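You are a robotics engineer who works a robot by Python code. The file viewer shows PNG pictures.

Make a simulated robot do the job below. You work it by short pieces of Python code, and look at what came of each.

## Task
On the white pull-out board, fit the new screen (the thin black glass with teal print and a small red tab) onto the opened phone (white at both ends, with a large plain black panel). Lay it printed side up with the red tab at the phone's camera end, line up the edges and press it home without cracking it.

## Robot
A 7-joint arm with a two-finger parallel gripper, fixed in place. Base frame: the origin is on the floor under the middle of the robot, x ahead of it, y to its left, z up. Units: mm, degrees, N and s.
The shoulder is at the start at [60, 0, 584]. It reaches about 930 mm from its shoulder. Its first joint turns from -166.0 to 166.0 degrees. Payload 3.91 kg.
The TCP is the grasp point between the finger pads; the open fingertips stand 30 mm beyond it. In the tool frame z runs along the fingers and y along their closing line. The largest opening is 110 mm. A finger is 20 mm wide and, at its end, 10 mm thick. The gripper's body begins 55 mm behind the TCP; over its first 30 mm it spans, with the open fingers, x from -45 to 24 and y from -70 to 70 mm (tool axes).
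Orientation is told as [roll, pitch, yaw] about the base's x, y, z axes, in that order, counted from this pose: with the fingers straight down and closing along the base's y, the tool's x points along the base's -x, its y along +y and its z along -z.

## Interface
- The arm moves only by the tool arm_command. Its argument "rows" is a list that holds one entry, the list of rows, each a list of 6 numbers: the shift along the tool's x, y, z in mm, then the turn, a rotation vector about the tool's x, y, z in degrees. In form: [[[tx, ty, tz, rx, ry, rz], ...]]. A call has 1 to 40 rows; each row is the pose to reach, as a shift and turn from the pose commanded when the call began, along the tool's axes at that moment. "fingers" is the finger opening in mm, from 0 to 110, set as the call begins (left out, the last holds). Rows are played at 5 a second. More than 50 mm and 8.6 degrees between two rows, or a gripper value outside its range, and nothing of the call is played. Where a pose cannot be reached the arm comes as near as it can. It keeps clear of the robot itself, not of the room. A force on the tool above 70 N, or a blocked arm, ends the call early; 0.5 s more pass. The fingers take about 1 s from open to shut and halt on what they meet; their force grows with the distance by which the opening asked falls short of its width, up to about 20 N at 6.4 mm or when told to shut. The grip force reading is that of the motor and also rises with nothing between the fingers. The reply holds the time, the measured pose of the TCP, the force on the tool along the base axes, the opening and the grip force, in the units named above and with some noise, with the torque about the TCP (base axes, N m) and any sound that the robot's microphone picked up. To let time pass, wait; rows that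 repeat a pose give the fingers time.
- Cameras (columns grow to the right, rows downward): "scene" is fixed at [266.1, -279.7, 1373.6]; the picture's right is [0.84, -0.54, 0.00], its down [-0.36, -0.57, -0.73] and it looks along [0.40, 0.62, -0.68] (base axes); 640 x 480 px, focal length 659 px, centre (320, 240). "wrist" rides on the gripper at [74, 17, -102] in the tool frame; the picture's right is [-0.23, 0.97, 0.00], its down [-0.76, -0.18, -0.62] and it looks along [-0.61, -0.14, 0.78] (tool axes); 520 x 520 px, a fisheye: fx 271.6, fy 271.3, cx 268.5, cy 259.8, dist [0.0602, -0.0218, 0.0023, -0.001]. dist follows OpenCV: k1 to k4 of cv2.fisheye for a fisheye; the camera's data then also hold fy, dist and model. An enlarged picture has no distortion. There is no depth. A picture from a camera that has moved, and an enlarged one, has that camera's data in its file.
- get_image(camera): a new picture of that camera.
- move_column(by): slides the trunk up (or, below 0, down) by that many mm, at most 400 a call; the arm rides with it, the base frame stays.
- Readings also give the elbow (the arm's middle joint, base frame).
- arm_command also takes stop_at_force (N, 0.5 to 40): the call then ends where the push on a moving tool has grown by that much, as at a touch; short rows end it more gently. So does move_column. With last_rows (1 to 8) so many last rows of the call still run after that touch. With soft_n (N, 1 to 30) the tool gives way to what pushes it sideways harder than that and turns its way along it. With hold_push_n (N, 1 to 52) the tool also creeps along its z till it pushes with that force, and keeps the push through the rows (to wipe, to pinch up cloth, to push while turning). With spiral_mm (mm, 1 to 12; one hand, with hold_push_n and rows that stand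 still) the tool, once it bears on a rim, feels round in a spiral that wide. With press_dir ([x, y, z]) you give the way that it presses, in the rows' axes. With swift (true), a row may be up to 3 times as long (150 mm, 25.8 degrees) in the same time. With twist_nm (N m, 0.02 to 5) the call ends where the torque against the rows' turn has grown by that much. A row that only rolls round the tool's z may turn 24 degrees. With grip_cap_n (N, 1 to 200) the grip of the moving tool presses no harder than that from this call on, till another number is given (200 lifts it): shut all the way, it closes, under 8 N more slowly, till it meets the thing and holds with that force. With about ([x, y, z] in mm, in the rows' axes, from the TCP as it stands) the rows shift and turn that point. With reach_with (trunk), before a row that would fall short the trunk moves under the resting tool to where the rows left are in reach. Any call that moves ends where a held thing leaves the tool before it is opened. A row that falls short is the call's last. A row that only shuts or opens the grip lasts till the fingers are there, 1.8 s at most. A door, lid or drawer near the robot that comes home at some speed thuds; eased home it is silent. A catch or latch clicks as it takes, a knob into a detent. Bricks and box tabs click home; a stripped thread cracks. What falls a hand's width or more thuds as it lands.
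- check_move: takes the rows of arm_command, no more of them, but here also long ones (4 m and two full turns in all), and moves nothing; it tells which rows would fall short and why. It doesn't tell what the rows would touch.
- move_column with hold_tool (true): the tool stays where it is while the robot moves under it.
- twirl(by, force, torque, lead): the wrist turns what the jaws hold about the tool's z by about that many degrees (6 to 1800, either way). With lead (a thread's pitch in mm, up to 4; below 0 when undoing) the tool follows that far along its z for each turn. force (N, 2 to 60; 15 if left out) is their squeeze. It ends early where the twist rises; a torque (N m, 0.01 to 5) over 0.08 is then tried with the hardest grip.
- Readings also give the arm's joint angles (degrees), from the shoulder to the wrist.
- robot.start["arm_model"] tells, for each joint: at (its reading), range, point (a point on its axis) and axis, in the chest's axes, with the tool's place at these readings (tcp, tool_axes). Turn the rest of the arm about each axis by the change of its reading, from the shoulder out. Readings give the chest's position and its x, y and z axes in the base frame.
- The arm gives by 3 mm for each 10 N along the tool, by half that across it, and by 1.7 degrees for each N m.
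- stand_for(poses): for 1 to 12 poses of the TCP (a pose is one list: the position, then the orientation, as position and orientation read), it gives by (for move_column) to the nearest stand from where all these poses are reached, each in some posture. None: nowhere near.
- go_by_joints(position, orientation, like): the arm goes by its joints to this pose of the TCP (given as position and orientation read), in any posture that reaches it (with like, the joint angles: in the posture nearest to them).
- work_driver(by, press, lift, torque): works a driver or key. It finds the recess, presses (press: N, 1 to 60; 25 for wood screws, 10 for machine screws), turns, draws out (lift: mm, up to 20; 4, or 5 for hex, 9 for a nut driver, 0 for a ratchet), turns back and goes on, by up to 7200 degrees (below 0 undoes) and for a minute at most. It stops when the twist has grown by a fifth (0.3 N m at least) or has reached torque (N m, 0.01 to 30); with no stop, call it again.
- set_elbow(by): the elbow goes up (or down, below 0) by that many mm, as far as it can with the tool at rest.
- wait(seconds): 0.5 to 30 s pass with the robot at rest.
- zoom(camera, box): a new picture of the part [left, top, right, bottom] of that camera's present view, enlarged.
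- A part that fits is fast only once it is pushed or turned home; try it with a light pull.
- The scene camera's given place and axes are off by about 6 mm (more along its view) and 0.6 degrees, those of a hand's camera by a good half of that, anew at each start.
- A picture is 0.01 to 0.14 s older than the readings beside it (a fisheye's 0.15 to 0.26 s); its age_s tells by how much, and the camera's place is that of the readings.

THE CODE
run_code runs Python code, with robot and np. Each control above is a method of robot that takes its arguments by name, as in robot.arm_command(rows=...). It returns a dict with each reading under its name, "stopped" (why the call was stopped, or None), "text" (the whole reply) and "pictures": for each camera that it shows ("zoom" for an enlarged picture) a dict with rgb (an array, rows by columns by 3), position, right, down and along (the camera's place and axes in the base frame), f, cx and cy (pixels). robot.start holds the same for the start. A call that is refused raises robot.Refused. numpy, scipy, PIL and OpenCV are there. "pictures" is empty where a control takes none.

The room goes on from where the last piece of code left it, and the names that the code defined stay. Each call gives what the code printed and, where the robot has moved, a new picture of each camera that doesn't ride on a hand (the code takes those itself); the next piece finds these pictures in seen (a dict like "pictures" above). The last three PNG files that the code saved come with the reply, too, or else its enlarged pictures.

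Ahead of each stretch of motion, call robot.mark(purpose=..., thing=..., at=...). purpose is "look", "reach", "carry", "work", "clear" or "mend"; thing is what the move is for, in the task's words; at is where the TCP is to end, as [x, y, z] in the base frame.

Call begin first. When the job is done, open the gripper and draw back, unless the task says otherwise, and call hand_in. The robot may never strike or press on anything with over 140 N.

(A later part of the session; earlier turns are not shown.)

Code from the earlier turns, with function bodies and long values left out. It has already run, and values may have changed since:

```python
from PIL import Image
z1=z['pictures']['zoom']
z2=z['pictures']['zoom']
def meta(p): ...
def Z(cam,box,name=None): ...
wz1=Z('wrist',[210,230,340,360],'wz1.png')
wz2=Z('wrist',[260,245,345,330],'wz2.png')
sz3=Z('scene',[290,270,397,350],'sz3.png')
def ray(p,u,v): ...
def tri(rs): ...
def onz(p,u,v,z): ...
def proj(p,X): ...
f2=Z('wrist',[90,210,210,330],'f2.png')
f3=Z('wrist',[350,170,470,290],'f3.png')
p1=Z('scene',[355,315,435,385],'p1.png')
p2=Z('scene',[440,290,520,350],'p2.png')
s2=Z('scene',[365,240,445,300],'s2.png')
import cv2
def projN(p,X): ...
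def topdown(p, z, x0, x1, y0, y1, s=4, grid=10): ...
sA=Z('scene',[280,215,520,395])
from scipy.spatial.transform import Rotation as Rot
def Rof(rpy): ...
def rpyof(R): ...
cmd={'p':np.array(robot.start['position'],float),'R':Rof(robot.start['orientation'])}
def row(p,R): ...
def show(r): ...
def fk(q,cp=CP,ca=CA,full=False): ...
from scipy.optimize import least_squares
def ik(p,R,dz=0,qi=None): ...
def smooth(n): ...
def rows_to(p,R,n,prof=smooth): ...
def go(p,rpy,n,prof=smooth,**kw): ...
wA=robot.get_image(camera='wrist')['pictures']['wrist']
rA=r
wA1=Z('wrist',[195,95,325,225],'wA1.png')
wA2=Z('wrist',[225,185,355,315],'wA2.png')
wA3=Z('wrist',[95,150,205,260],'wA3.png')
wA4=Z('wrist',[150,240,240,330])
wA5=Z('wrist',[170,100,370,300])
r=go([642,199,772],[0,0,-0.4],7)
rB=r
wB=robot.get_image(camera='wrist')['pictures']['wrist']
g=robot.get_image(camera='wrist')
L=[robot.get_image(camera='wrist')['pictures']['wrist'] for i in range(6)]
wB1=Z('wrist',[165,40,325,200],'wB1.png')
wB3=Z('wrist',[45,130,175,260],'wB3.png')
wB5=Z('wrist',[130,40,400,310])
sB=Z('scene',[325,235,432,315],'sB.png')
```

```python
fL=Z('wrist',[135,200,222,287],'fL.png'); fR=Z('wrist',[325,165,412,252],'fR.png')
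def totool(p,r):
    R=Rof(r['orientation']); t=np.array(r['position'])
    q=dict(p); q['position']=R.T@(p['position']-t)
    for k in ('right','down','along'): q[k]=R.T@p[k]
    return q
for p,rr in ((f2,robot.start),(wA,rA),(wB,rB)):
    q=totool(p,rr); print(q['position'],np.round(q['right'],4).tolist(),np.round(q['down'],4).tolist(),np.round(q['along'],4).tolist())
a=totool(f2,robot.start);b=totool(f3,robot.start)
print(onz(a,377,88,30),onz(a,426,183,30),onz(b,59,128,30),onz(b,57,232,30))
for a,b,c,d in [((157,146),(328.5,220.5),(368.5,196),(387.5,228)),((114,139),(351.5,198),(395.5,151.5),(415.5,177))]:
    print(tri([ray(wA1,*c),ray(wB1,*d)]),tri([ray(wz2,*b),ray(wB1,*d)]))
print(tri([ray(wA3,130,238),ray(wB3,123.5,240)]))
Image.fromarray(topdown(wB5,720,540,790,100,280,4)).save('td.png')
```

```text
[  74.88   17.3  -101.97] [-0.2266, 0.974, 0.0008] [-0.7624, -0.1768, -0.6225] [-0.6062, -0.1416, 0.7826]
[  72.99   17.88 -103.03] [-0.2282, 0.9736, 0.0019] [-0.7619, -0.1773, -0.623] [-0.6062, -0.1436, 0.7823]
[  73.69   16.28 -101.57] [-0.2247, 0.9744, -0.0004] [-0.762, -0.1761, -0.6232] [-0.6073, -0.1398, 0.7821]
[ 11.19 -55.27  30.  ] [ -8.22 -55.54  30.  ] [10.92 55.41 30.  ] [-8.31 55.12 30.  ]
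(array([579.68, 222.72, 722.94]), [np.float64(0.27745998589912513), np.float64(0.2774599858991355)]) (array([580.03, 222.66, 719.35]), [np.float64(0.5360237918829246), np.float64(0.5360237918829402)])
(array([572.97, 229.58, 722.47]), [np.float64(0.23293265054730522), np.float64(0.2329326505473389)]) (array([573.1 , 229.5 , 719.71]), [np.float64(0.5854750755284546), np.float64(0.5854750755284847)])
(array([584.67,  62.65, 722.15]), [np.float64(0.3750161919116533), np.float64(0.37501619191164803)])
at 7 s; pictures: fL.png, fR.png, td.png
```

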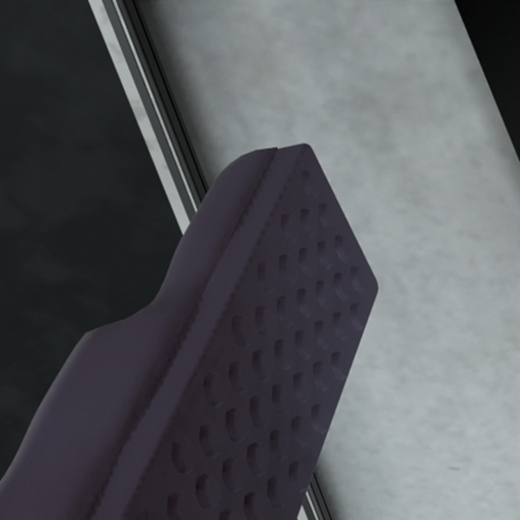

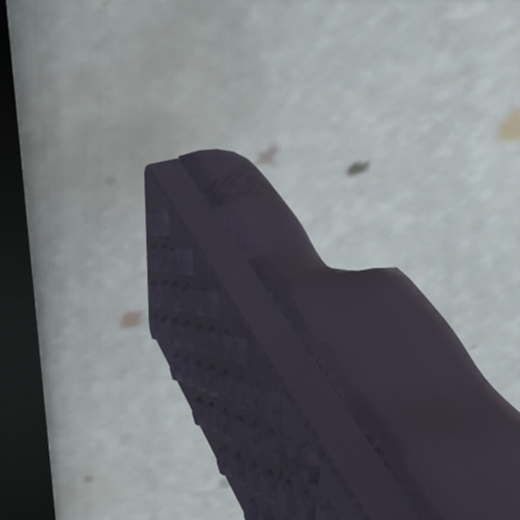

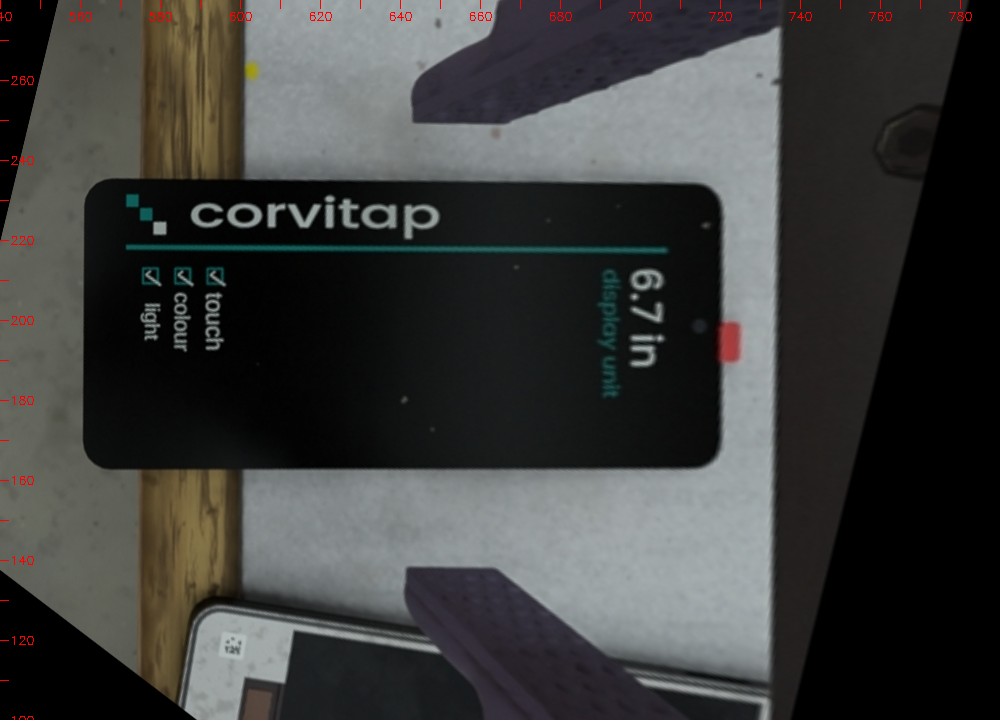

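```python
def tiles(cam,x0,y0,x1,y1,w,h=None):
    h=h or w; out=[]
    nx=max(1,int(np.ceil((x1-x0-w)/(w*0.75)))+1); ny=max(1,int(np.ceil((y1-y0-h)/(h*0.75)))+1)
    for a in np.linspace(x0,x1-w,nx):
        for b in np.linspace(y0,y1-h,ny):
            out.append(Z(cam,[int(a),int(b),int(a)+w,int(b)+h]))
    return out
import time; t=time.time()
tB=tiles('wrist',45,45,445,325,100)
tS=tiles('scene',340,280,540,410,108,81)
print(len(tB),len(tS),time.time()-t)
ST={'S':[sA,z1,z2,sz3,p1,p2,s2]+[p for p in tS],'0':[wz1,wz2],'A':[wA1,wA2,wA3,wA4,wA5,wA],'B':tB}
COR={k:np.zeros(6) for k in ST}
def corr(p,c):
    q=dict(p); R=Rot.from_rotvec(np.radians(c[3:])).as_matrix(); q['position']=p['position']+c[:3]
    M=np.array([p['right'],p['down'],p['along']]); U,_,Vt=np.linalg.svd(M); M=U@Vt
    for k,m in zip(('right','down','along'),M): q[k]=R@m
    return q
def mosaic(st,P,lst=None):
    out=np.zeros(P.shape[:2]+(3,),np.uint8); best=np.zeros(P.shape[:2])
    for p in (lst or ST[st]):
        q=corr(p,COR[st]); uv=projN(q,P).astype(np.float32); H,W=p['rgb'].shape[:2]
        m=np.minimum(np.minimum(uv[...,0],W-1-uv[...,0]),np.minimum(uv[...,1],H-1-uv[...,1]))
        sc=np.where(m>2,min(p['f'],3900)+np.minimum(m,100)*0.5,0)
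        if not (sc>best).any(): continue
        im=cv2.remap(p['rgb'],uv[...,0],uv[...,1],cv2.INTER_LINEAR); k=sc>best; out[k]=im[k]; best[k]=sc[k]
    return out
def gridP(x0,x1,y0,y1,z,s):
    X,Y=np.meshgrid(np.arange(x0,x1,1/s),np.arange(y1,y0,-1/s)); return np.stack([X,Y,z(X,Y) if callable(z) else np.full_like(X,z)],-1)
Image.fromarray(mosaic('B',gridP(540,790,20,300,718,4))).save('mB.png')
Image.fromarray(mosaic('A',gridP(540,790,20,300,718,4))).save('mA.png')
Image.fromarray(mosaic('S',gridP(540,790,20,300,722,4))).save('mS.png')
```

```text
20 6 18.13010263442993
at 7 s; pictures: mB.png, mA.png, mS.png
```

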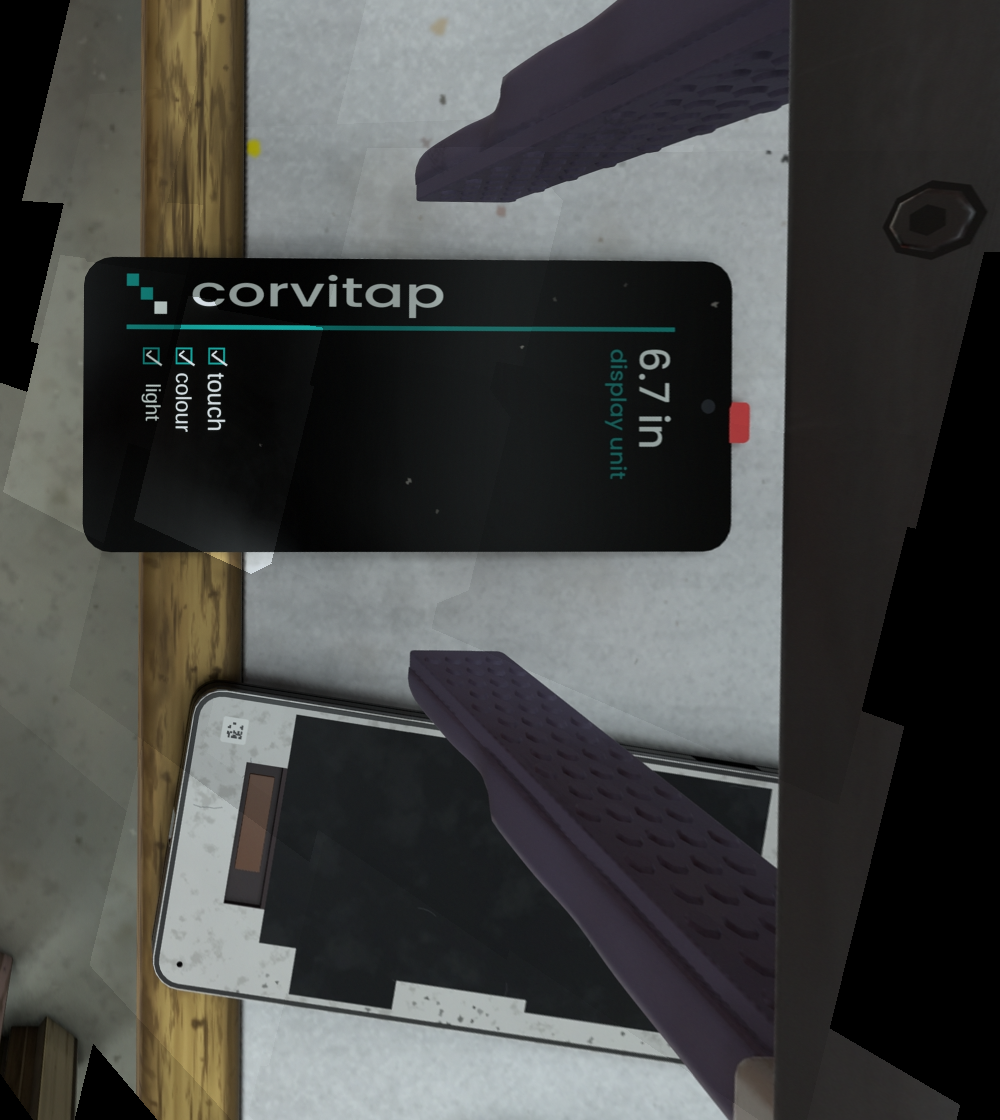

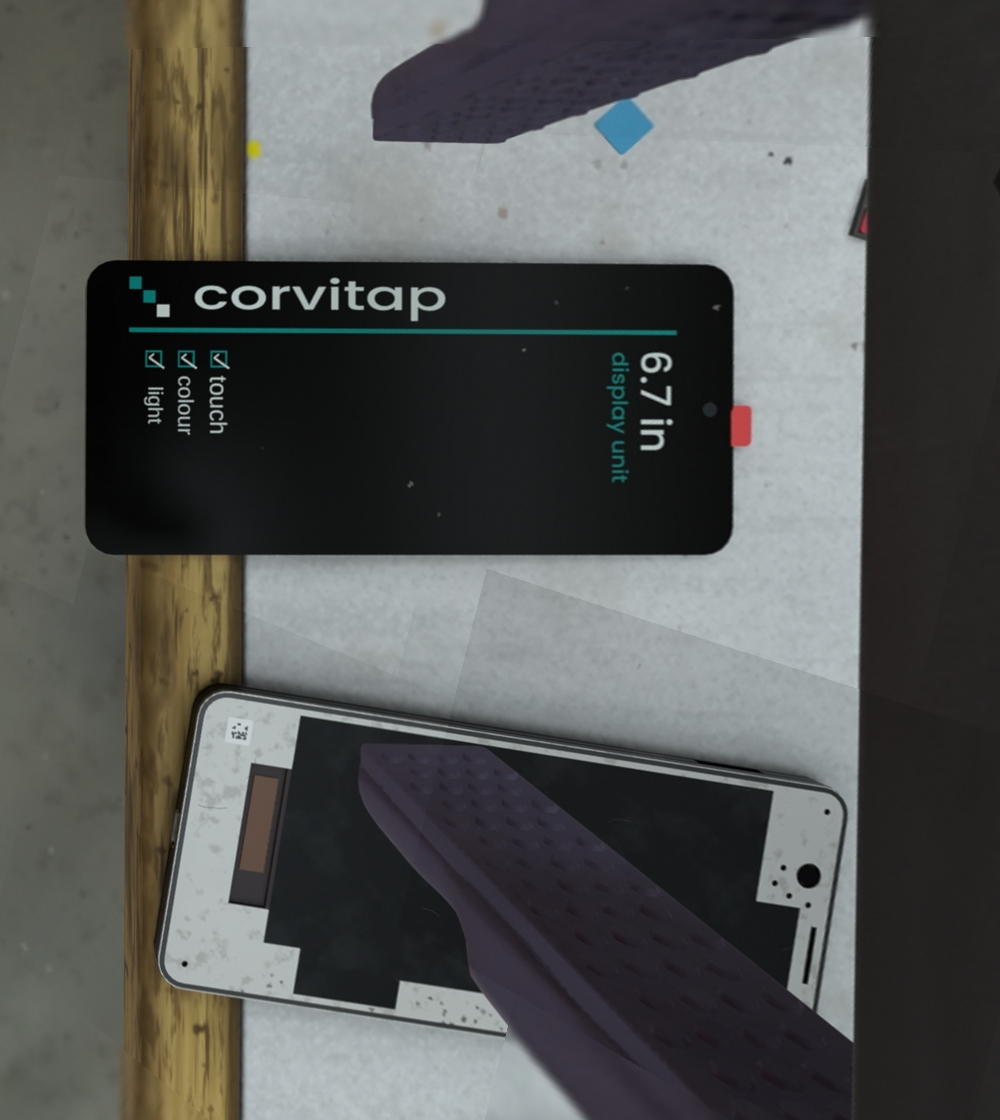

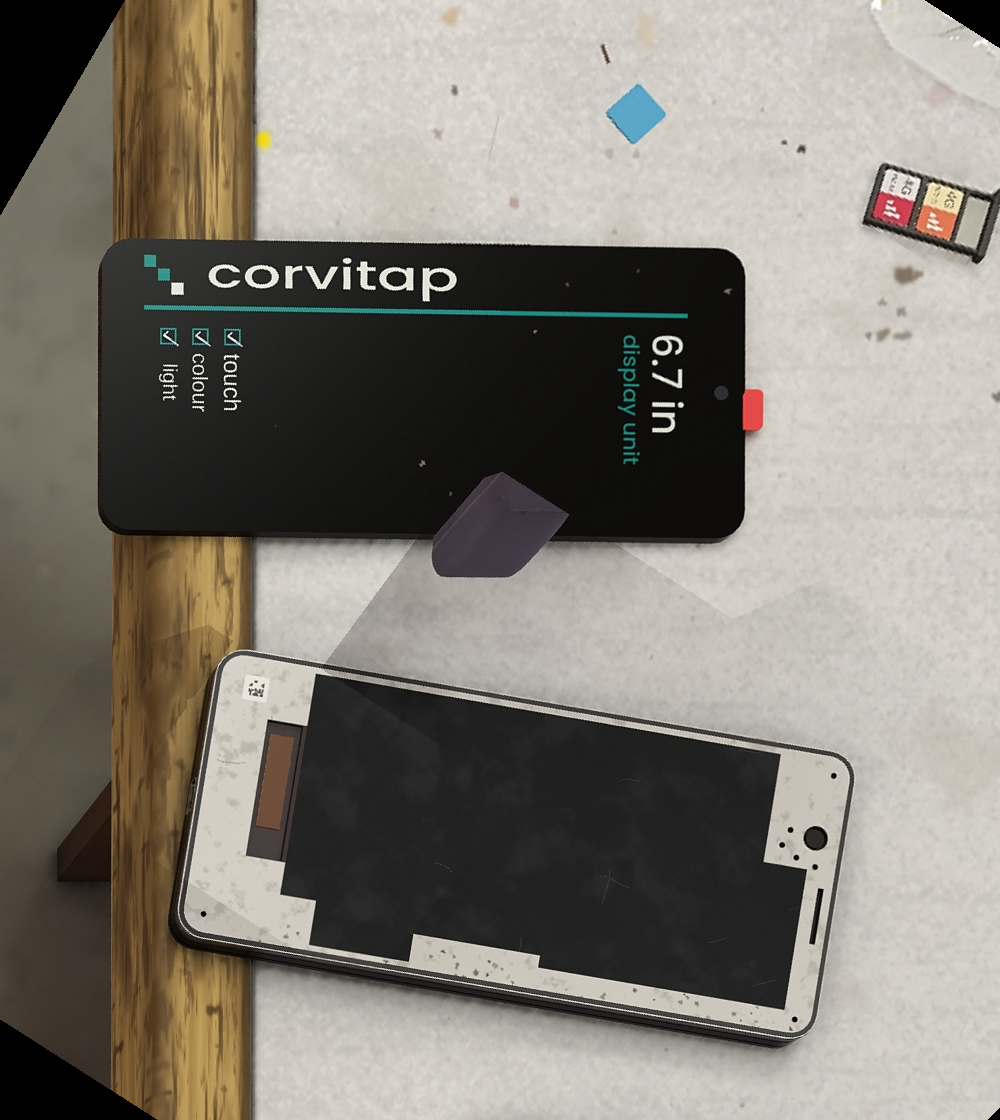

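```python
ST['S']=[sA,z1,z2,sz3,p1,p2,s2]
F={ # name:(group, S, A, B)
'logo':('s',(177,289),(163,311),(160,308)),'c':('s',(220,274),(206,295),(204,292)),'p':('s',(443,278),(432,297),(430,294)),
'v':('s',(330,276),(317,296),(315,293)),
'ck1':('s',(168,337),(154,359),(152,356)),'ck3':('s',(233,338),(220,360),(217,357)),'ur':('s',(200,402),(186,424),(184,421)),
'sp':('s',(422,463),(410,484),(408,481)),'sp2':('s',(535,331),(524,350),(522,347)),'six':('s',(668,347),(656,363),(654,360)),'in':('s',(663,422),(652,440),(650,437)),
'unit':('s',(631,452),(619,470),(617,467)),'hole':('s',(721,393),(710,409),(708,406)),'sp3':('s',(727,291),(716,307),(714,304)),
'yel':('b',(263,140),(253,149),(253,148)),'pink':('b',(514,202),(502,213),None),'d1':('b',(784,143),(771,155),(769,152)),'d2':('b',(801,149),(788,160),None),
'blue':('b',(633,143),(622,154),None),'g':('b',(454,90),None,(442,100)),
'qr':('p',(256,688),(239,731),(235,730)),'h1':('p',(203,914),(184,964),(179,964)),'k1':('p',(315,674),(300,716),(296,715)),'k2':('p',(281,894),(264,942),(260,942)),
'k3':('p',(310,944),(294,992),(290,993)),'k4':('p',(413,934),(400,981),(396,981)),'k5':('p',(539,955),None,(526,1000)),'k6':('p',(781,755),(773,792),None),
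'h2':('p',(833,775),(827,812),None),'cam':('p',(815,838),(808,875),None),'k7':('p',(764,862),(756,900),None),'k8':('p',(268,720),(251,765),(246,764)),'k9':('p',(247,855),(229,902),(224,902)),'slot':('p',(813,942),(806,982),None)}
def mp(q,z): return np.array([540+q[0]/4,300-q[1]/4,z])
def stcam(st): return corr(ST[st][0],COR[st])
def obs_of(st,X):
    c=stcam(st); d=X-c['position']; d=d/np.linalg.norm(d); return np.array([d@c['right'],d@c['down'],d@c['along']])
OBS={};PTS={};GRP={}
for n,(g,a,b,c) in F.items():
    GRP[n]=g; PTS[n]=mp(b or c,718)
    for st,q,z in (('S',a,722),('A',b,718),('B',c,718)):
        if q: OBS[(n,st)]=obs_of(st,mp(q,z))
for n,(p,q) in {'logo':(wz2,(328.5,220.5)),'ck1':(wz2,(282,222)),'ck3':(wz2,(290,264.5)),'yel':(wz2,(486,246)),'qr':(wz1,(182,275)),'h1':(wz1,(48,275.5))}.items():
    o,d=ray(p,*q); OBS[(n,'0')]=obs_of('0',o+400*d)
MNT=np.zeros(6)
def BA(sig=0.06,sp=0.3,sr=0.08,verbose=True):
    global MNT
    names=list(PTS);sts=list(ST);keys=list(OBS)
    ni=np.array([names.index(k[0]) for k in keys]);si=np.array([sts.index(k[1]) for k in keys]);O=np.array([OBS[k] for k in keys])
    base=[corr(ST[s][0],np.zeros(6)) for s in sts]; Mb=np.array([[b['right'],b['down'],b['along']] for b in base]); Pb=np.array([b['position'] for b in base])
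    def f(x):
        C=x[:6*len(sts)].reshape(-1,6);m=x[6*len(sts):6*len(sts)+6];X=x[6*len(sts)+6:].reshape(-1,3)
        R=Rot.from_rotvec(np.radians(C[:,3:])).as_matrix()
        dw=np.einsum('nij,nj->ni',R[si],np.einsum('nji,nj->ni',Mb[si],O))
        res=np.cross(X[ni]-Pb[si]-C[si,:3],dw)/sig
        pr=[m[:3]/2.,m[3:]/0.25]
        for i,s in enumerate(sts):
            if s.startswith('S'): pr+=[C[i,:3]/6,C[i,3:]/0.5]
            else: pr+=[(C[i,:3]-Mb[i].T@m[:3])/sp,(C[i,3:]-Mb[i].T@m[3:])/sr]
        return np.r_[res.ravel(),np.concatenate(pr)]
    x0=np.r_[np.concatenate([COR[s] for s in sts]),MNT,np.concatenate([PTS[n] for n in names])]
    s=least_squares(f,x0,loss='soft_l1',f_scale=2.0); x=s.x
    for i,k in enumerate(sts): COR[k]=x[6*i:6*i+6]
    MNT=x[6*len(sts):6*len(sts)+6]
    for i,n in enumerate(names): PTS[n]=x[6*len(sts)+6:].reshape(-1,3)[i]
    e=np.linalg.norm(s.fun[:3*len(keys)].reshape(-1,3),axis=1)*sig
    if verbose: print('rms',np.sqrt((e**2).mean()),[(k,round(v,2)) for k,v in zip(keys,e) if v>0.15])
def patch(st,X,h,s=12):
    g=np.arange(-int(h*s),int(h*s)+1)/s; A,B=np.meshgrid(X[0]+g,X[1]+g); P=np.stack([A,B,np.full_like(A,X[2])],-1)
    best=None
    for p in ST[st]:
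        q=corr(p,COR[st]); uv=projN(q,P[[0,0,-1,-1],[0,-1,0,-1]]); H,W=p['rgb'].shape[:2]
        m=min(uv.min(),W-1-uv[:,0].max(),H-1-uv[:,1].max()); sc=(p['f']+10000) if m>0 else m
        if best is None or sc>best[0]: best=(sc,q)
    uv=projN(best[1],P).astype(np.float32)
    return cv2.GaussianBlur(cv2.remap(best[1]['rgb'],uv[...,0],uv[...,1],cv2.INTER_LINEAR).astype(np.float32),(0,0),1.5)
def match(n,ref,st,h=3.2,w=1.2,s=12):
    c=stcam(ref); o=OBS[(n,ref)]; d=c['right']*o[0]+c['down']*o[1]+c['along']*o[2]; X=c['position']+d*(PTS[n][2]-c['position'][2])/d[2]
    T=patch(ref,X,h,s);I=patch(st,X,h+w,s)
    if n=='yel': T=T[...,2];I=I[...,2]
    M=cv2.matchTemplate(I,T,cv2.TM_CCOEFF_NORMED); j,i=np.unravel_index(M.argmax(),M.shape)
    if min(i,j)==0 or max(i,j)==M.shape[0]-1: return None,0
    di=(M[j,i-1]-M[j,i+1])/(2*(M[j,i-1]-2*M[j,i]+M[j,i+1]));dj=(M[j-1,i]-M[j+1,i])/(2*(M[j-1,i]-2*M[j,i]+M[j+1,i]));c0=(M.shape[0]-1)/2
    return obs_of(st,X+np.array([i+di-c0,j+dj-c0,0])/s),M.max()
def rematch():
    for (n,st) in list(OBS):
        if st=='S': continue
        o,q=match(n,'S',st)
        if q>0.6: OBS[(n,st)]=o
        else: print('weak',n,st,q)
BA(0.15);rematch();BA();rematch();BA()
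print(COR,MNT)
for n in PTS: print(n,GRP[n],PTS[n])
def plane(g):
    X=np.array([PTS[n] for n in PTS if GRP[n]==g]); A=np.c_[X[:,0]-640,X[:,1]-200,np.ones(len(X))]; c=np.linalg.lstsq(A,X[:,2],rcond=None)[0]
    print(g,'slope deg',np.degrees(c[:2]),'z at (640,200)',round(c[2],2),'res',np.std(A@c-X[:,2])); return c
PL={g:plane(g) for g in 'sbp'}
```

```text
rms 0.061132681595772106 [(('yel', '0'), np.float64(0.16))]
rms 0.022589005080614736 []
rms 0.02156934373033898 []
{'S': array([-2.24, -0.42, -3.18, -0.11,  0.02, -0.05]), '0': array([ 0.28,  0.1 ,  0.46,  0.07, -0.18,  0.13]), 'A': array([ 0.11,  0.09, -0.08,  0.13, -0.11,  0.17]), 'B': array([ 0.41,  0.02,  0.6 , -0.  , -0.06,  0.15])} [ 0.13  0.4  -0.12 -0.1   0.16 -0.06]
logo s [580.39 222.89 721.47]
c s [591.17 226.8  721.21]
p s [647.25 226.53 720.2 ]
v s [618.79 226.64 720.73]
ck1 s [578.13 210.94 721.52]
ck3 s [594.45 210.9  721.23]
ur s [586.15 194.88 721.4 ]
sp s [641.95 180.41 720.36]
sp2 s [670.45 213.67 719.75]
six s [703.99 210.1  719.17]
in s [702.7  191.37 719.23]
unit s [694.6  183.78 719.4 ]
hole s [717.37 198.79 718.95]
sp3 s [718.94 224.29 718.85]
yel b [604.17 263.62 716.85]
pink b [666.91 248.   717.  ]
d1 b [734.57 262.82 716.78]
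d2 b [738.77 261.25 716.9 ]
blue b [696.9  262.97 716.72]
g b [651.9  276.03 716.95]
qr p [598.18 121.55 725.07]
h1 p [584.96  65.61 725.36]
k1 p [612.88 125.11 724.91]
k2 p [604.42  70.7  725.04]
k3 p [611.61  58.37 724.98]
k4 p [637.3   61.04 724.56]
k5 p [668.7   56.   724.19]
k6 p [729.35 106.03 723.17]
h2 p [742.45 101.22 722.91]
cam p [737.88  85.53 723.03]
k7 p [725.06  79.46 723.27]
k8 p [601.18 113.67 725.05]
k9 p [595.95  80.27 725.16]
slot p [737.42  59.77 723.01]
s slope deg [-1.07 -0.12] z at (640,200) 720.38 res 0.016200260291386465
b slope deg [-0.04 -0.17] z at (640,200) 717.08 res 0.08829500322446092
p slope deg [-0.86 -0.06] z at (640,200) 724.38 res 0.03599744693271763
at 7 s; pictures: none, as the robot has not moved
```

```python
def frame(c,yaw,pl):
    n=np.array([-pl[0],-pl[1],1.]);n/=np.linalg.norm(n); ex=np.array([np.cos(np.radians(yaw)),np.sin(np.radians(yaw)),0]); ex[2]=pl[0]*ex[0]+pl[1]*ex[1]; ex/=np.linalg.norm(ex)
    return np.array([c[0],c[1],pl[2]+pl[0]*(c[0]-640)+pl[1]*(c[1]-200)]),np.c_[ex,np.cross(n,ex),n]
def gridF(Fm,u0,u1,v0,v1,s,dz=0):
    U,V=np.meshgrid(np.arange(u0,u1,1/s),np.arange(v1,v0,-1/s)); return Fm[0]+np.stack([U,V,np.full_like(U,dz)],-1)@Fm[1].T
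FS=frame([641.8,199.2],-0.2,PL['s']); FP=frame([665.5,84],-9.3,PL['p'])
import matplotlib; matplotlib.use('Agg'); import matplotlib.pyplot as plt
def prof(st,Fm,side,pos,c,w=4,l=3,dz=0):
    t=np.arange(c-w,c+w,0.025); a=np.arange(pos-l,pos+l,0.2); A,T=np.meshgrid(a,t)
    U,V=(T,A) if side=='u' else (A,T)
    return t,mosaic(st,Fm[0]+np.stack([U,V,np.full_like(U,dz)],-1)@Fm[1].T).astype(float).mean((1,2))
for nm,Fm in (('scr',FS),('ph',FP)):
    fig,ax=plt.subplots(2,4,figsize=(16,8))
    for a,(side,pos,c) in zip(ax.ravel(),[('u',-22,-80),('u',22,-80),('u',-22,80),('u',22,80),('v',-65,-36),('v',65,-36),('v',-65,36),('v',65,36)]):
        for st in 'SAB':
            t,v=prof(st,Fm,side,pos,c); a.plot(t,v,label=st)
        a.set_title(f'{nm} {side} at {pos}');a.grid();a.legend()
    plt.tight_layout();plt.savefig(nm+'.png',dpi=80);plt.close()
Image.fromarray(mosaic('S',gridF(FP,-90,90,-45,45,8))).save('phS.png')
```

```text
Traceback (most recent call last):
  File "code18", line 7, in <module>
    import matplotlib; matplotlib.use('Agg'); import matplotlib.pyplot as plt
    ^^^^^^^^^^^^^^^^^
ModuleNotFoundError: No module named 'matplotlib'
at 7 s; pictures: none, as the robot has not moved
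```

```python
def corners(sts,Fm,name,L=80,W=36,s=16,r=9,gain=1.0,dz=0):
    rows=[]
    for st in sts:
        ims=[]
        for su,sv in ((-1,1),(1,1),(-1,-1),(1,-1)):
            uc=su*(L-4);vc=sv*(W-4)
            im=np.clip(255*(mosaic(st,gridF(Fm,uc-r,uc+r,vc-r,vc+r,s,dz))/255.)**(1/gain),0,255).astype(np.uint8)[:2*r*s,:2*r*s].copy()
            for u in range(int(np.ceil(uc-r)),int(uc+r)+1):
                c=int(round((u-uc+r)*s)); cv2.line(im,(c,0),(c,10 if u%5==0 else 5),(255,0,0),1)
            for v in range(int(np.ceil(vc-r)),int(vc+r)+1):
                c=int(round((vc+r-v)*s)); cv2.line(im,(0,c),(10 if v%5==0 else 5,c),(255,0,0),1)
            c=int(round((su*L-uc+r)*s)); im[::4,c]=(0,255,0); c=int(round((vc+r-sv*W)*s)); im[c,::4]=(0,255,0)
            cv2.putText(im,st,(130,150),0,0.6,(255,0,0),1); ims.append(np.pad(im,((2,2),(2,2),(0,0))))
        rows.append(np.hstack(ims))
    Image.fromarray(np.vstack(rows)).save(name)
corners('SAB',FS,'cs.png',gain=1.6);corners('SAB',FP,'cp.png',gain=1.3)
Image.fromarray(mosaic('S',gridF(FP,-90,90,-45,45,7))).save('phS.png')
```

```text
at 7 s; pictures: cs.png, cp.png, phS.png
```

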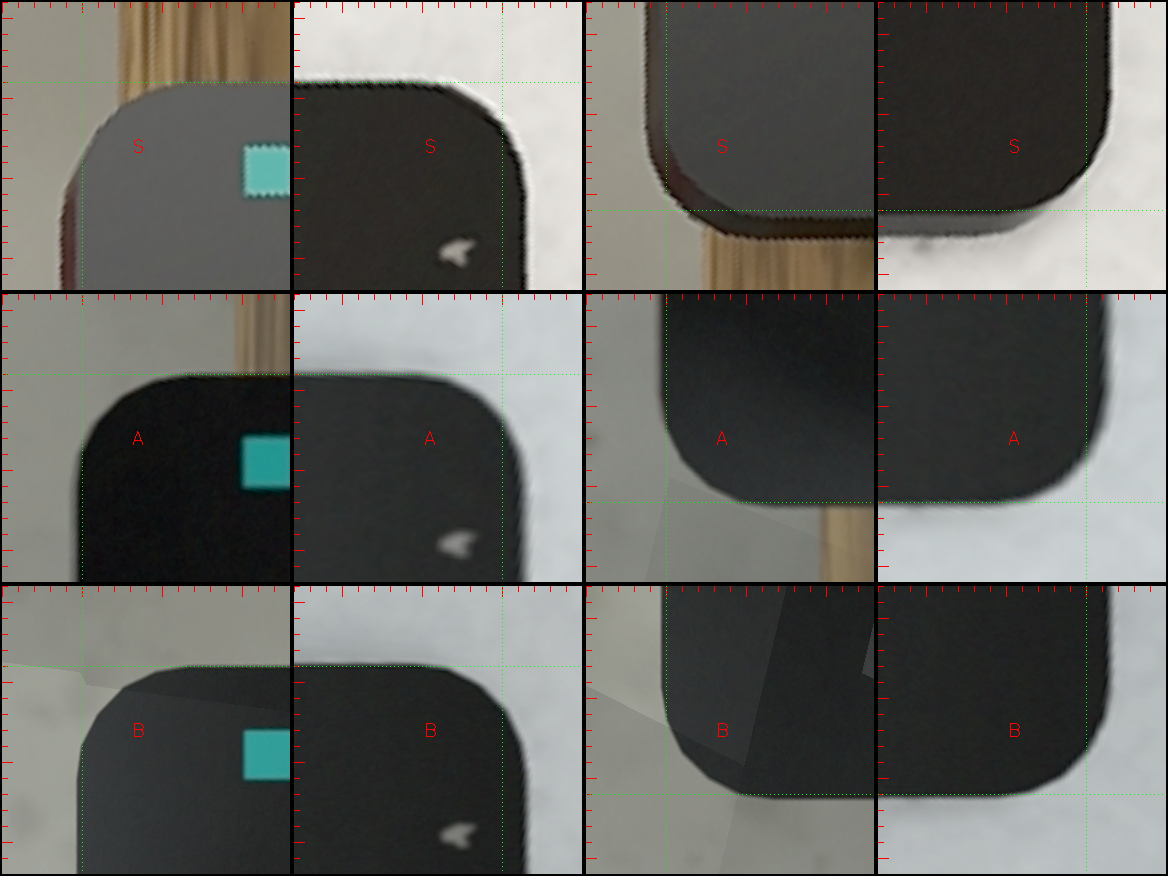

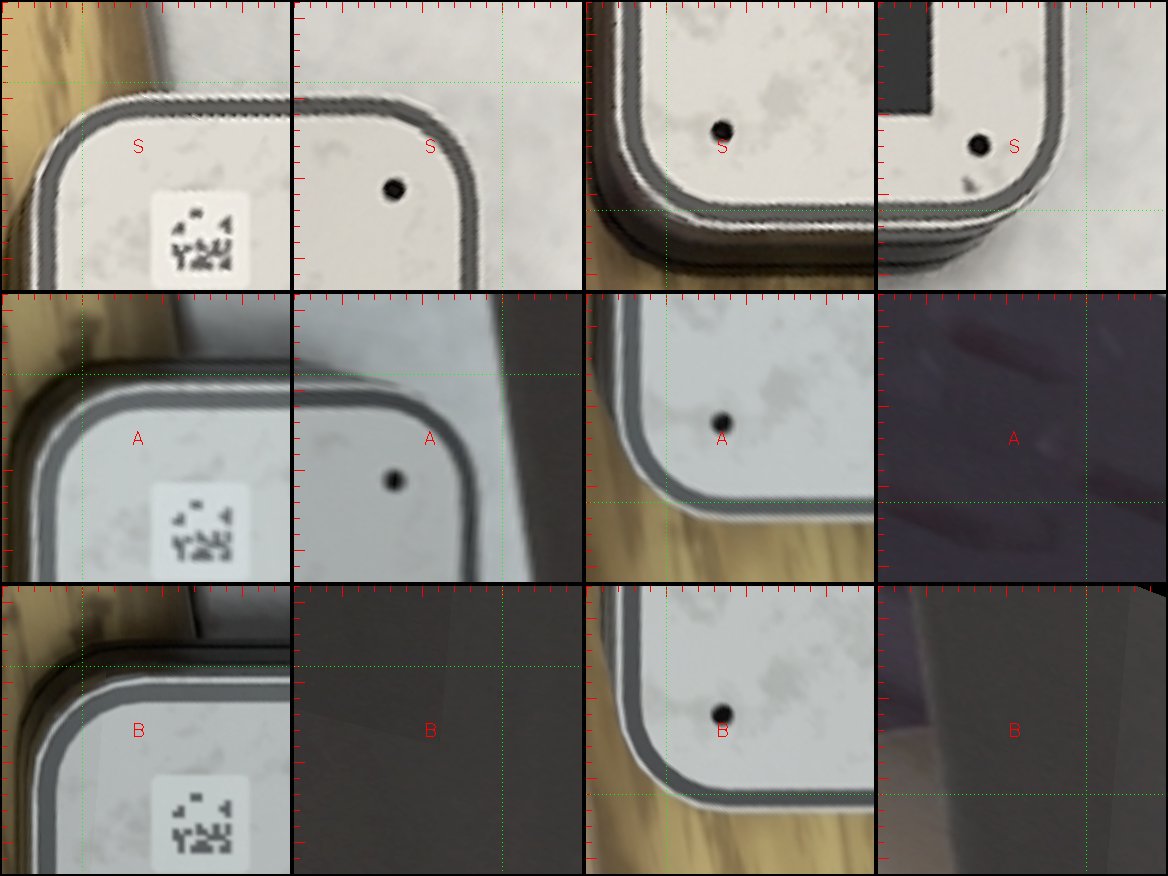

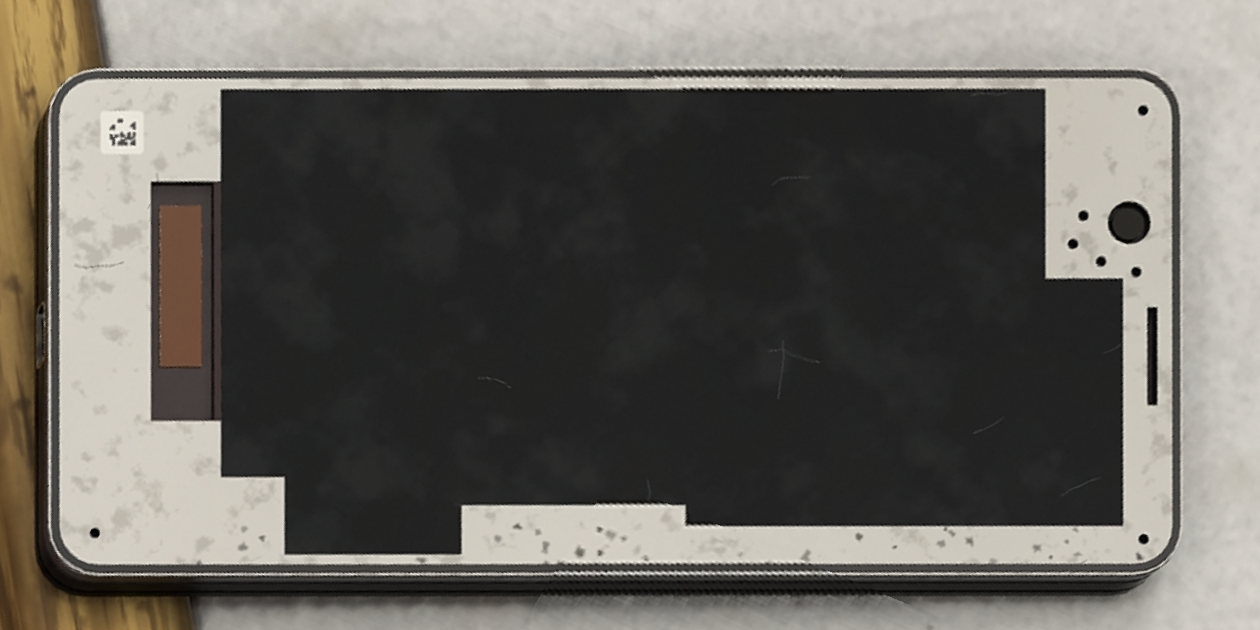

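```python
FS=frame((FS[0]+FS[1]@[0.57,-0.07,0])[:2],-0.17,PL['s']); FP=frame((FP[0]+FP[1]@[-2.12,-0.9,0])[:2],-9.28,PL['p'])
print(FS[0],FP[0])
cS=lambda p:corr(p,COR['S'])
for a,b in (((97,146.5),(145.5,165)),((168,116),(151,337))):
    print(tri([ray(cS(sB),*a),ray(corr(fR,COR['B']),*b)]))
for z in (744,745):
    print([onz(corr(fL,COR['B']),*q,z) for q in ((308,142),(379,288))],[onz(corr(fR,COR['B']),*q,z) for q in ((145.5,165),(151,337))])
# nominal camera axes in the tool frame
MT=np.mean([[totool(p,rr)[k] for k in ('right','down','along')] for p,rr in ((f2,robot.start),(wA,rA),(wB,rB))],0); U,_,Vt=np.linalg.svd(MT); MT=U@Vt
print(np.round(MT,4).tolist())
def toolfromcam(p,off=np.array([74,17.2,-102.])):
    M=np.array([p['right'],p['down'],p['along']]); R=M.T@MT; U,_,Vt=np.linalg.svd(R); R=U@Vt
    return p['position']-R@off,R
for st,p in (('0',f2),('A',wA),('B',wB)):
    a,R=toolfromcam(p); b,R2=toolfromcam(corr(p,COR[st])); print(st,a,rpyof(R),b,rpyof(R2))
Image.fromarray(cv2.resize(np.clip(255*(sB['rgb'][60:180,50:210]/255.)**0.6,0,255).astype(np.uint8),None,fx=5,fy=5,interpolation=cv2.INTER_CUBIC)).save('tip.png')
```

```text
[642.37 199.13 720.34] [663.26  83.45 724.16]
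(array([634.87, 245.59, 738.89]), [np.float64(0.1949545939841491), np.float64(0.19495459398403736)])
(array([655.08, 245.26, 739.13]), [np.float64(0.6456965395520419), np.float64(0.6456965395520514)])
[array([631.04, 150.07, 744.  ]), array([650.39, 149.8 , 744.  ])] [array([632.15, 244.43, 744.  ]), array([652.71, 244.25, 744.  ])]
[array([630.56, 150.56, 745.  ]), array([649.77, 150.29, 745.  ])] [array([631.66, 244.2 , 745.  ]), array([652.06, 244.02, 745.  ])]
[[-0.2265, 0.974, 0.0008], [-0.7621, -0.1767, -0.6229], [-0.6066, -0.1417, 0.7823]]
0 [356.37 199.41 925.33] [ 0.    0.13 -0.  ] [357.01 199.81 926.  ] [ 0.07 -0.05  0.13]
A [604.27 200.82 826.64] [-0.17  0.01 -1.  ] [604.63 201.35 826.66] [-0.03 -0.1  -0.84]
B [641.4  196.72 773.  ] [ 0.26 -0.14 -0.5 ] [641.96 196.93 773.68] [ 0.26 -0.2  -0.35]
at 7 s; pictures: tip.png
```

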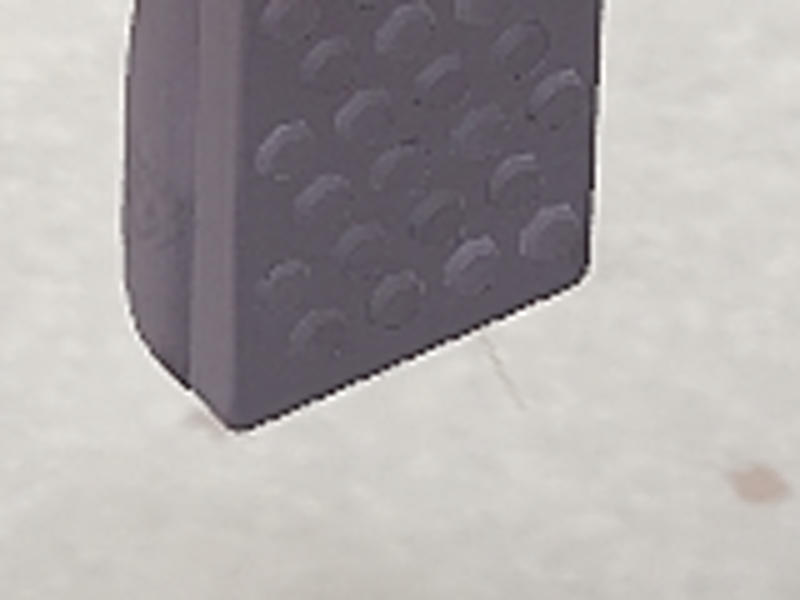

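```python
r=robot.wait(seconds=0.5); print(r['text'])
wB1b=Z('wrist',[165,40,325,200],'wB1b.png'); print(meta(wB1b))
sBb=Z('scene',[325,235,432,315],'sBb.png')
g=lambda p:p['rgb'].astype(np.float32).mean(2)
print(cv2.phaseCorrelate(g(wB1),g(wB1b)),cv2.phaseCorrelate(g(sB)[:200,:200],g(sBb)[:200,:200]))
a,R=toolfromcam(wB1b);print(a,rpyof(R))
```

```text
time_s: 7.2
position: [640.8, 197.6, 773.7]
orientation: [0.2, -0.1, -0.6]
contact_force: [0.1, -0.7, -0.1]
mean force: [0.37, -0.37, -0.07]
moment: [-0.03, 0.02, -0.02]
finger_gap: 93.7
grip_force: 0.1
joint angles: [-21.4, 40.8, -7.3, 41.1, 5.1, 98.0, 17.1]
elbow: [313.4, 94.9, 890.4]
trunk travel left (down, up): [-189.0, 1.0]
chest position: [2.2, 0.9, 632.8]
chest axes: [[1.0, 0.0, -0.003], [0.0, 1.0, -0.0023], [0.003, 0.0023, 1.0]]
{'position': array([567. , 214.3, 875.2]), 'right': array([0.23, 0.97, 0.  ]), 'down': array([ 0.76, -0.19,  0.62]), 'along': array([ 0.61, -0.14, -0.78]), 'f': 618.2, 'cx': 333.5, 'cy': 658.1, 'age_s': 0.178}
((-0.5183068231433481, -1.9654963878193712), 0.8984425972518607) ((-0.9106254030628094, -0.3792680485353941), 0.9940715478897095)
[641.19 196.93 773.37] [ 0.26 -0.19 -0.49]
at 7 s; pictures: scene, wB1b.png, sBb.png
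```

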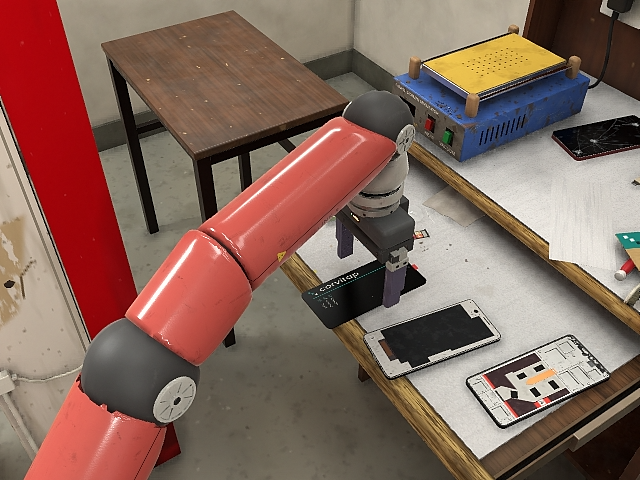

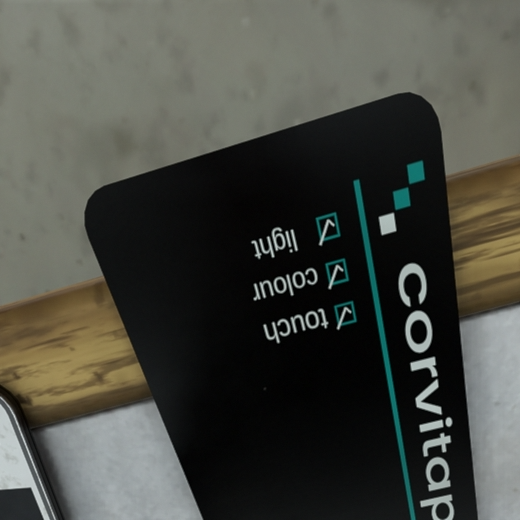

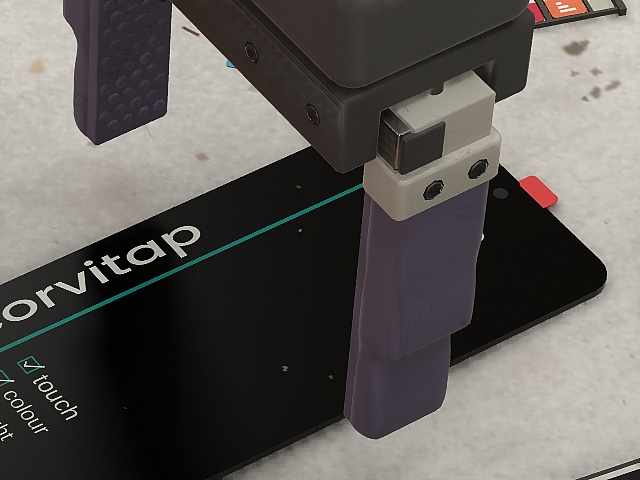

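```python
tC=tiles('wrist',45,40,445,320,115); print(len(tC))
ST['C']=tC;COR['C']=COR['B']+np.array([1,0,-2,0,0,0])
LOOSE={'A':3,'B':10}
import inspect
def BA(sig=0.06,sp=0.3,sr=0.08,verbose=True):
    global MNT
    names=list(PTS);sts=list(ST);keys=list(OBS)
    ni=np.array([names.index(k[0]) for k in keys]);si=np.array([sts.index(k[1]) for k in keys]);O=np.array([OBS[k] for k in keys])
    base=[corr(ST[s][0],np.zeros(6)) for s in sts]; Mb=np.array([[b['right'],b['down'],b['along']] for b in base]); Pb=np.array([b['position'] for b in base])
    def f(x):
        C=x[:6*len(sts)].reshape(-1,6);m=x[6*len(sts):6*len(sts)+6];X=x[6*len(sts)+6:].reshape(-1,3)
        R=Rot.from_rotvec(np.radians(C[:,3:])).as_matrix()
        dw=np.einsum('nij,nj->ni',R[si],np.einsum('nji,nj->ni',Mb[si],O))
        res=np.cross(X[ni]-Pb[si]-C[si,:3],dw)/sig
        pr=[m[:3]/2.,m[3:]/0.25]
        for i,s in enumerate(sts):
            k=LOOSE.get(s,1)
            if s.startswith('S'): pr+=[C[i,:3]/6,C[i,3:]/0.5]
            else: pr+=[(C[i,:3]-Mb[i].T@m[:3])/sp/k,(C[i,3:]-Mb[i].T@m[3:])/sr/k]
        return np.r_[res.ravel(),np.concatenate(pr)]
    x0=np.r_[np.concatenate([COR[s] for s in sts]),MNT,np.concatenate([PTS[n] for n in names])]
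    s=least_squares(f,x0,loss='soft_l1',f_scale=2.0); x=s.x
    for i,k in enumerate(sts): COR[k]=x[6*i:6*i+6]
    MNT=x[6*len(sts):6*len(sts)+6]
    for i,n in enumerate(names): PTS[n]=x[6*len(sts)+6:].reshape(-1,3)[i]
    e=np.linalg.norm(s.fun[:3*len(keys)].reshape(-1,3),axis=1)*sig
    if verbose: print('rms',np.sqrt((e**2).mean()),[(k,round(v,2)) for k,v in zip(keys,e) if v>0.15])
for it in range(2):
    for n in PTS:
        if (n,'B') in OBS:
            o,q=match(n,'S','C',w=2.5)
            if q>0.7: OBS[(n,'C')]=o
            else: print('weak',n,q)
    BA()
print(COR,MNT); PL={g:plane(g) for g in 'sbp'}
def reuse(p,pnow):
    q=dict(p)
    for k in ('position','right','down','along'): q[k]=pnow[k]
    return q
for a,b in (((95.5,145.5),(145.5,165)),((166.5,115),(151,337))):
    print(tri([ray(cS(sBb),*a),ray(corr(reuse(fR,tC[0]),COR['C']),*b)]))
for st in '0ABC':
    p=ST[st][0];a,R=toolfromcam(p); b,R2=toolfromcam(corr(p,COR[st])); print(st,a,rpyof(R),b,rpyof(R2))
```

```text
15
rms 0.021433925789223134 []
rms 0.021325629407908823 []
{'S': array([-2.4 ,  1.18, -5.1 , -0.09, -0.11,  0.02]), '0': array([ 0.3 , -0.17,  0.61,  0.08, -0.27,  0.19]), 'A': array([-0.84, -0.  ,  0.86,  0.15, -0.22,  0.23]), 'B': array([-0.52, -0.01,  1.88,  0.03, -0.14,  0.21]), 'C': array([ 0.32, -0.28,  0.42,  0.03, -0.16,  0.21])} [-0.15  0.56 -0.24 -0.18  0.2  -0.09]
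s slope deg [-0.95 -0.11] z at (640,200) 722.38 res 0.015597900234178907
b slope deg [ 0.1 -0.2] z at (640,200) 719.15 res 0.08610115654258016
p slope deg [-0.75 -0.05] z at (640,200) 726.38 res 0.032696590975234995
(array([633.17, 245.  , 742.09]), [np.float64(0.010652287839418585), np.float64(0.010652287839455448)])
(array([653.09, 244.68, 742.38]), [np.float64(0.6830623388175419), np.float64(0.6830623388177377)])
0 [356.37 199.41 925.33] [ 0.    0.13 -0.  ] [357.2  199.62 926.27] [ 0.08 -0.14  0.19]
A [604.27 200.82 826.64] [-0.17  0.01 -1.  ] [603.89 201.37 827.73] [-0.01 -0.21 -0.77]
B [641.4  196.72 773.  ] [ 0.26 -0.14 -0.5 ] [641.2  197.02 775.06] [ 0.29 -0.28 -0.29]
C [641.19 196.93 773.37] [ 0.26 -0.19 -0.49] [641.85 196.98 773.99] [ 0.29 -0.35 -0.28]
at 7 s; pictures: 126_zoom.png, 127_zoom.png, 128_zoom.png
```

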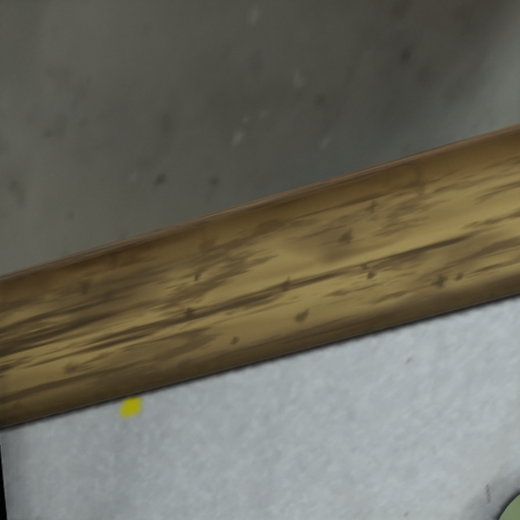

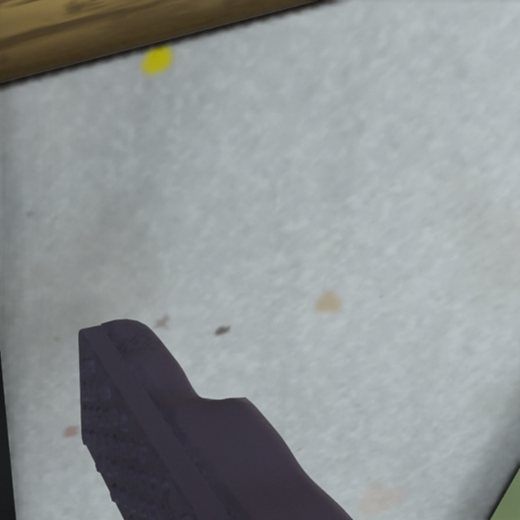

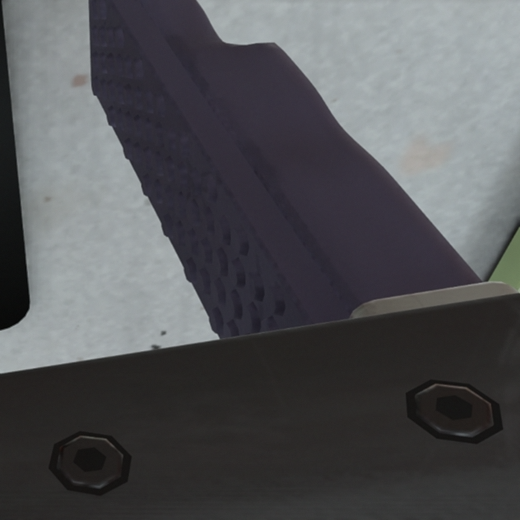

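```python
def edgefit(sts,Fm,kind,L,W,dz=0,us=None,vs=None,verbose=True):
    A=[];b=[]
    for st,sides in sts.items():
        for side,sg,poss in sides:
            for pos in poss:
                c=sg*(L if side=='u' else W); t,v=prof(st,Fm,side,pos,c,w=2.5 if kind=='edge' else 1.0,l=2,dz=dz)
                from scipy.ndimage import gaussian_filter1d as gf
                if kind=='edge': d=gf(v,6,order=1)*sg; e=t[d.argmax()]
                else: d=-gf(v,5,order=1)*sg; e=t[d.argmax()]
                A.append([1,0,-pos,sg,0] if side=='u' else [0,1,pos,0,sg]); b.append(e-c)
    A=np.array(A,float);b=np.array(b); x=least_squares(lambda x:A@x-b,np.zeros(5),loss='soft_l1',f_scale=0.05).x
    if verbose: print('shift',x[:2],'yaw',round(np.degrees(x[2]),3),'size',2*(L+x[3]),2*(W+x[4]),'res',np.abs(A@x-b).max())
    return (Fm[0]+Fm[1]@[x[0],x[1],0],Fm[1]@Rot.from_rotvec([0,0,x[2]]).as_matrix())
ALL=[('u',-1,[-25,-15,15,25]),('u',1,[-25,-15,15,25]),('v',-1,[-70,-20,20,65]),('v',1,[-70,-20,20,65])]
FS=frame(FS[0][:2]+[-0.6,0],-0.15,PL['s'])
for i in range(2): FS=edgefit({'C':ALL},FS,'edge',80.5,36)
dP=np.mean([PTS['h1'][:2]-[584.96,65.61],PTS['h2'][:2]-[742.45,101.22]],0)
FP=frame(FP[0][:2]+dP,-9.25,PL['p'])
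PH=[('u',-1,[-25,-15,15,25]),('u',1,[-25,-15,22,25]),('v',-1,[-72,-60,20,65]),('v',1,[-72,-62,65,70])]
for i in range(2): FP=edgefit({'S':PH},FP,'inner',79.2,34.7)
yawof=lambda Fm:np.degrees(np.arctan2(Fm[1][1,0],Fm[1][0,0]))
print(FS[0],yawof(FS),FP[0],yawof(FP))
robot.mark(purpose='reach',thing='the new screen',at=[641,199,750])
dzs=np.cumsum([2,4,4.5,4,2.5,1.5,1,0.8,0.6]+[0.45]*14)
rows=[]
Rg=Rof([-0.25,0.5,-0.25]); rv=Rot.from_matrix(cmd['R'].T@Rg).as_rotvec()
for dz in dzs:
    s=min(1,dz/14.5); rows.append(row(cmd['p']+[-0.6*s,1.6*s,-dz],cmd['R']@Rot.from_rotvec(s*rv).as_matrix()))
print(dzs[-1],robot.check_move(rows=[rows])['text'])
r=robot.arm_command(rows=[rows],fingers=86,stop_at_force=2.5); print(r['text']); rD=r
wD=robot.get_image(camera='wrist')['pictures']['wrist']; a,R=toolfromcam(wD);print(a,rpyof(R))
Image.fromarray(wD['rgb']).save('wD.png')
sD=Z('scene',[325,245,432,325],'sD.png')
```

```text
Traceback (most recent call last):
  File "code23", line 16, in <module>
    for i in range(2): FS=edgefit({'C':ALL},FS,'edge',80.5,36)
                          ~~~~~~~^^^^^^^^^^^^^^^^^^^^^^^^^^^^^
  File "code23", line 6, in edgefit
    c=sg*(L if side=='u' else W); t,v=prof(st,Fm,side,pos,c,w=2.5 if kind=='edge' else 1.0,l=2,dz=dz)
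                                      ^^^^
NameError: name 'prof' is not defined
at 7 s; pictures: none, as the robot has not moved
```

```python
def prof(st,Fm,side,pos,c,w=4,l=3,dz=0):
    t=np.arange(c-w,c+w,0.025); a=np.arange(pos-l,pos+l,0.2); A,T=np.meshgrid(a,t)
    U,V=(T,A) if side=='u' else (A,T)
    return t,mosaic(st,Fm[0]+np.stack([U,V,np.full_like(U,dz)],-1)@Fm[1].T).astype(float).mean((1,2))
for i in range(2): FS=edgefit({'C':ALL},FS,'edge',80.5,36)
dP=np.mean([PTS['h1'][:2]-[584.96,65.61],PTS['h2'][:2]-[742.45,101.22]],0)
FP=frame(FP[0][:2]+dP,-9.25,PL['p'])
PH=[('u',-1,[-25,-15,15,25]),('u',1,[-25,-15,22,25]),('v',-1,[-72,-60,20,65]),('v',1,[-72,-62,65,70])]
for i in range(2): FP=edgefit({'S':PH},FP,'inner',79.2,34.7)
yawof=lambda Fm:np.degrees(np.arctan2(Fm[1][1,0],Fm[1][0,0]))
print(FS[0],yawof(FS),FP[0],yawof(FP))
corners('SAC',FP,'cp.png',L=80.5,W=36,gain=1.3)
```

```text
shift [-0.4   0.18] yaw 0.056 size 161.16874068282343 72.07533461040966 res 0.06213002086716951
shift [0.01 0.  ] yaw 0.002 size 161.1624999999143 72.08891669686723 res 0.06327472255393209
shift [0.02 0.08] yaw 0.07 size 158.2833206360573 69.08162332382979 res 0.08327943744605498
shift [-0. -0.] yaw -0.006 size 158.27480957098626 69.08373103102511 res 0.07336819318571453
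[641.38 199.31 722.36] -0.09176875894770994 [662.29  84.24 726.18] -9.186625717997302
at 7 s; pictures: cp.png
```

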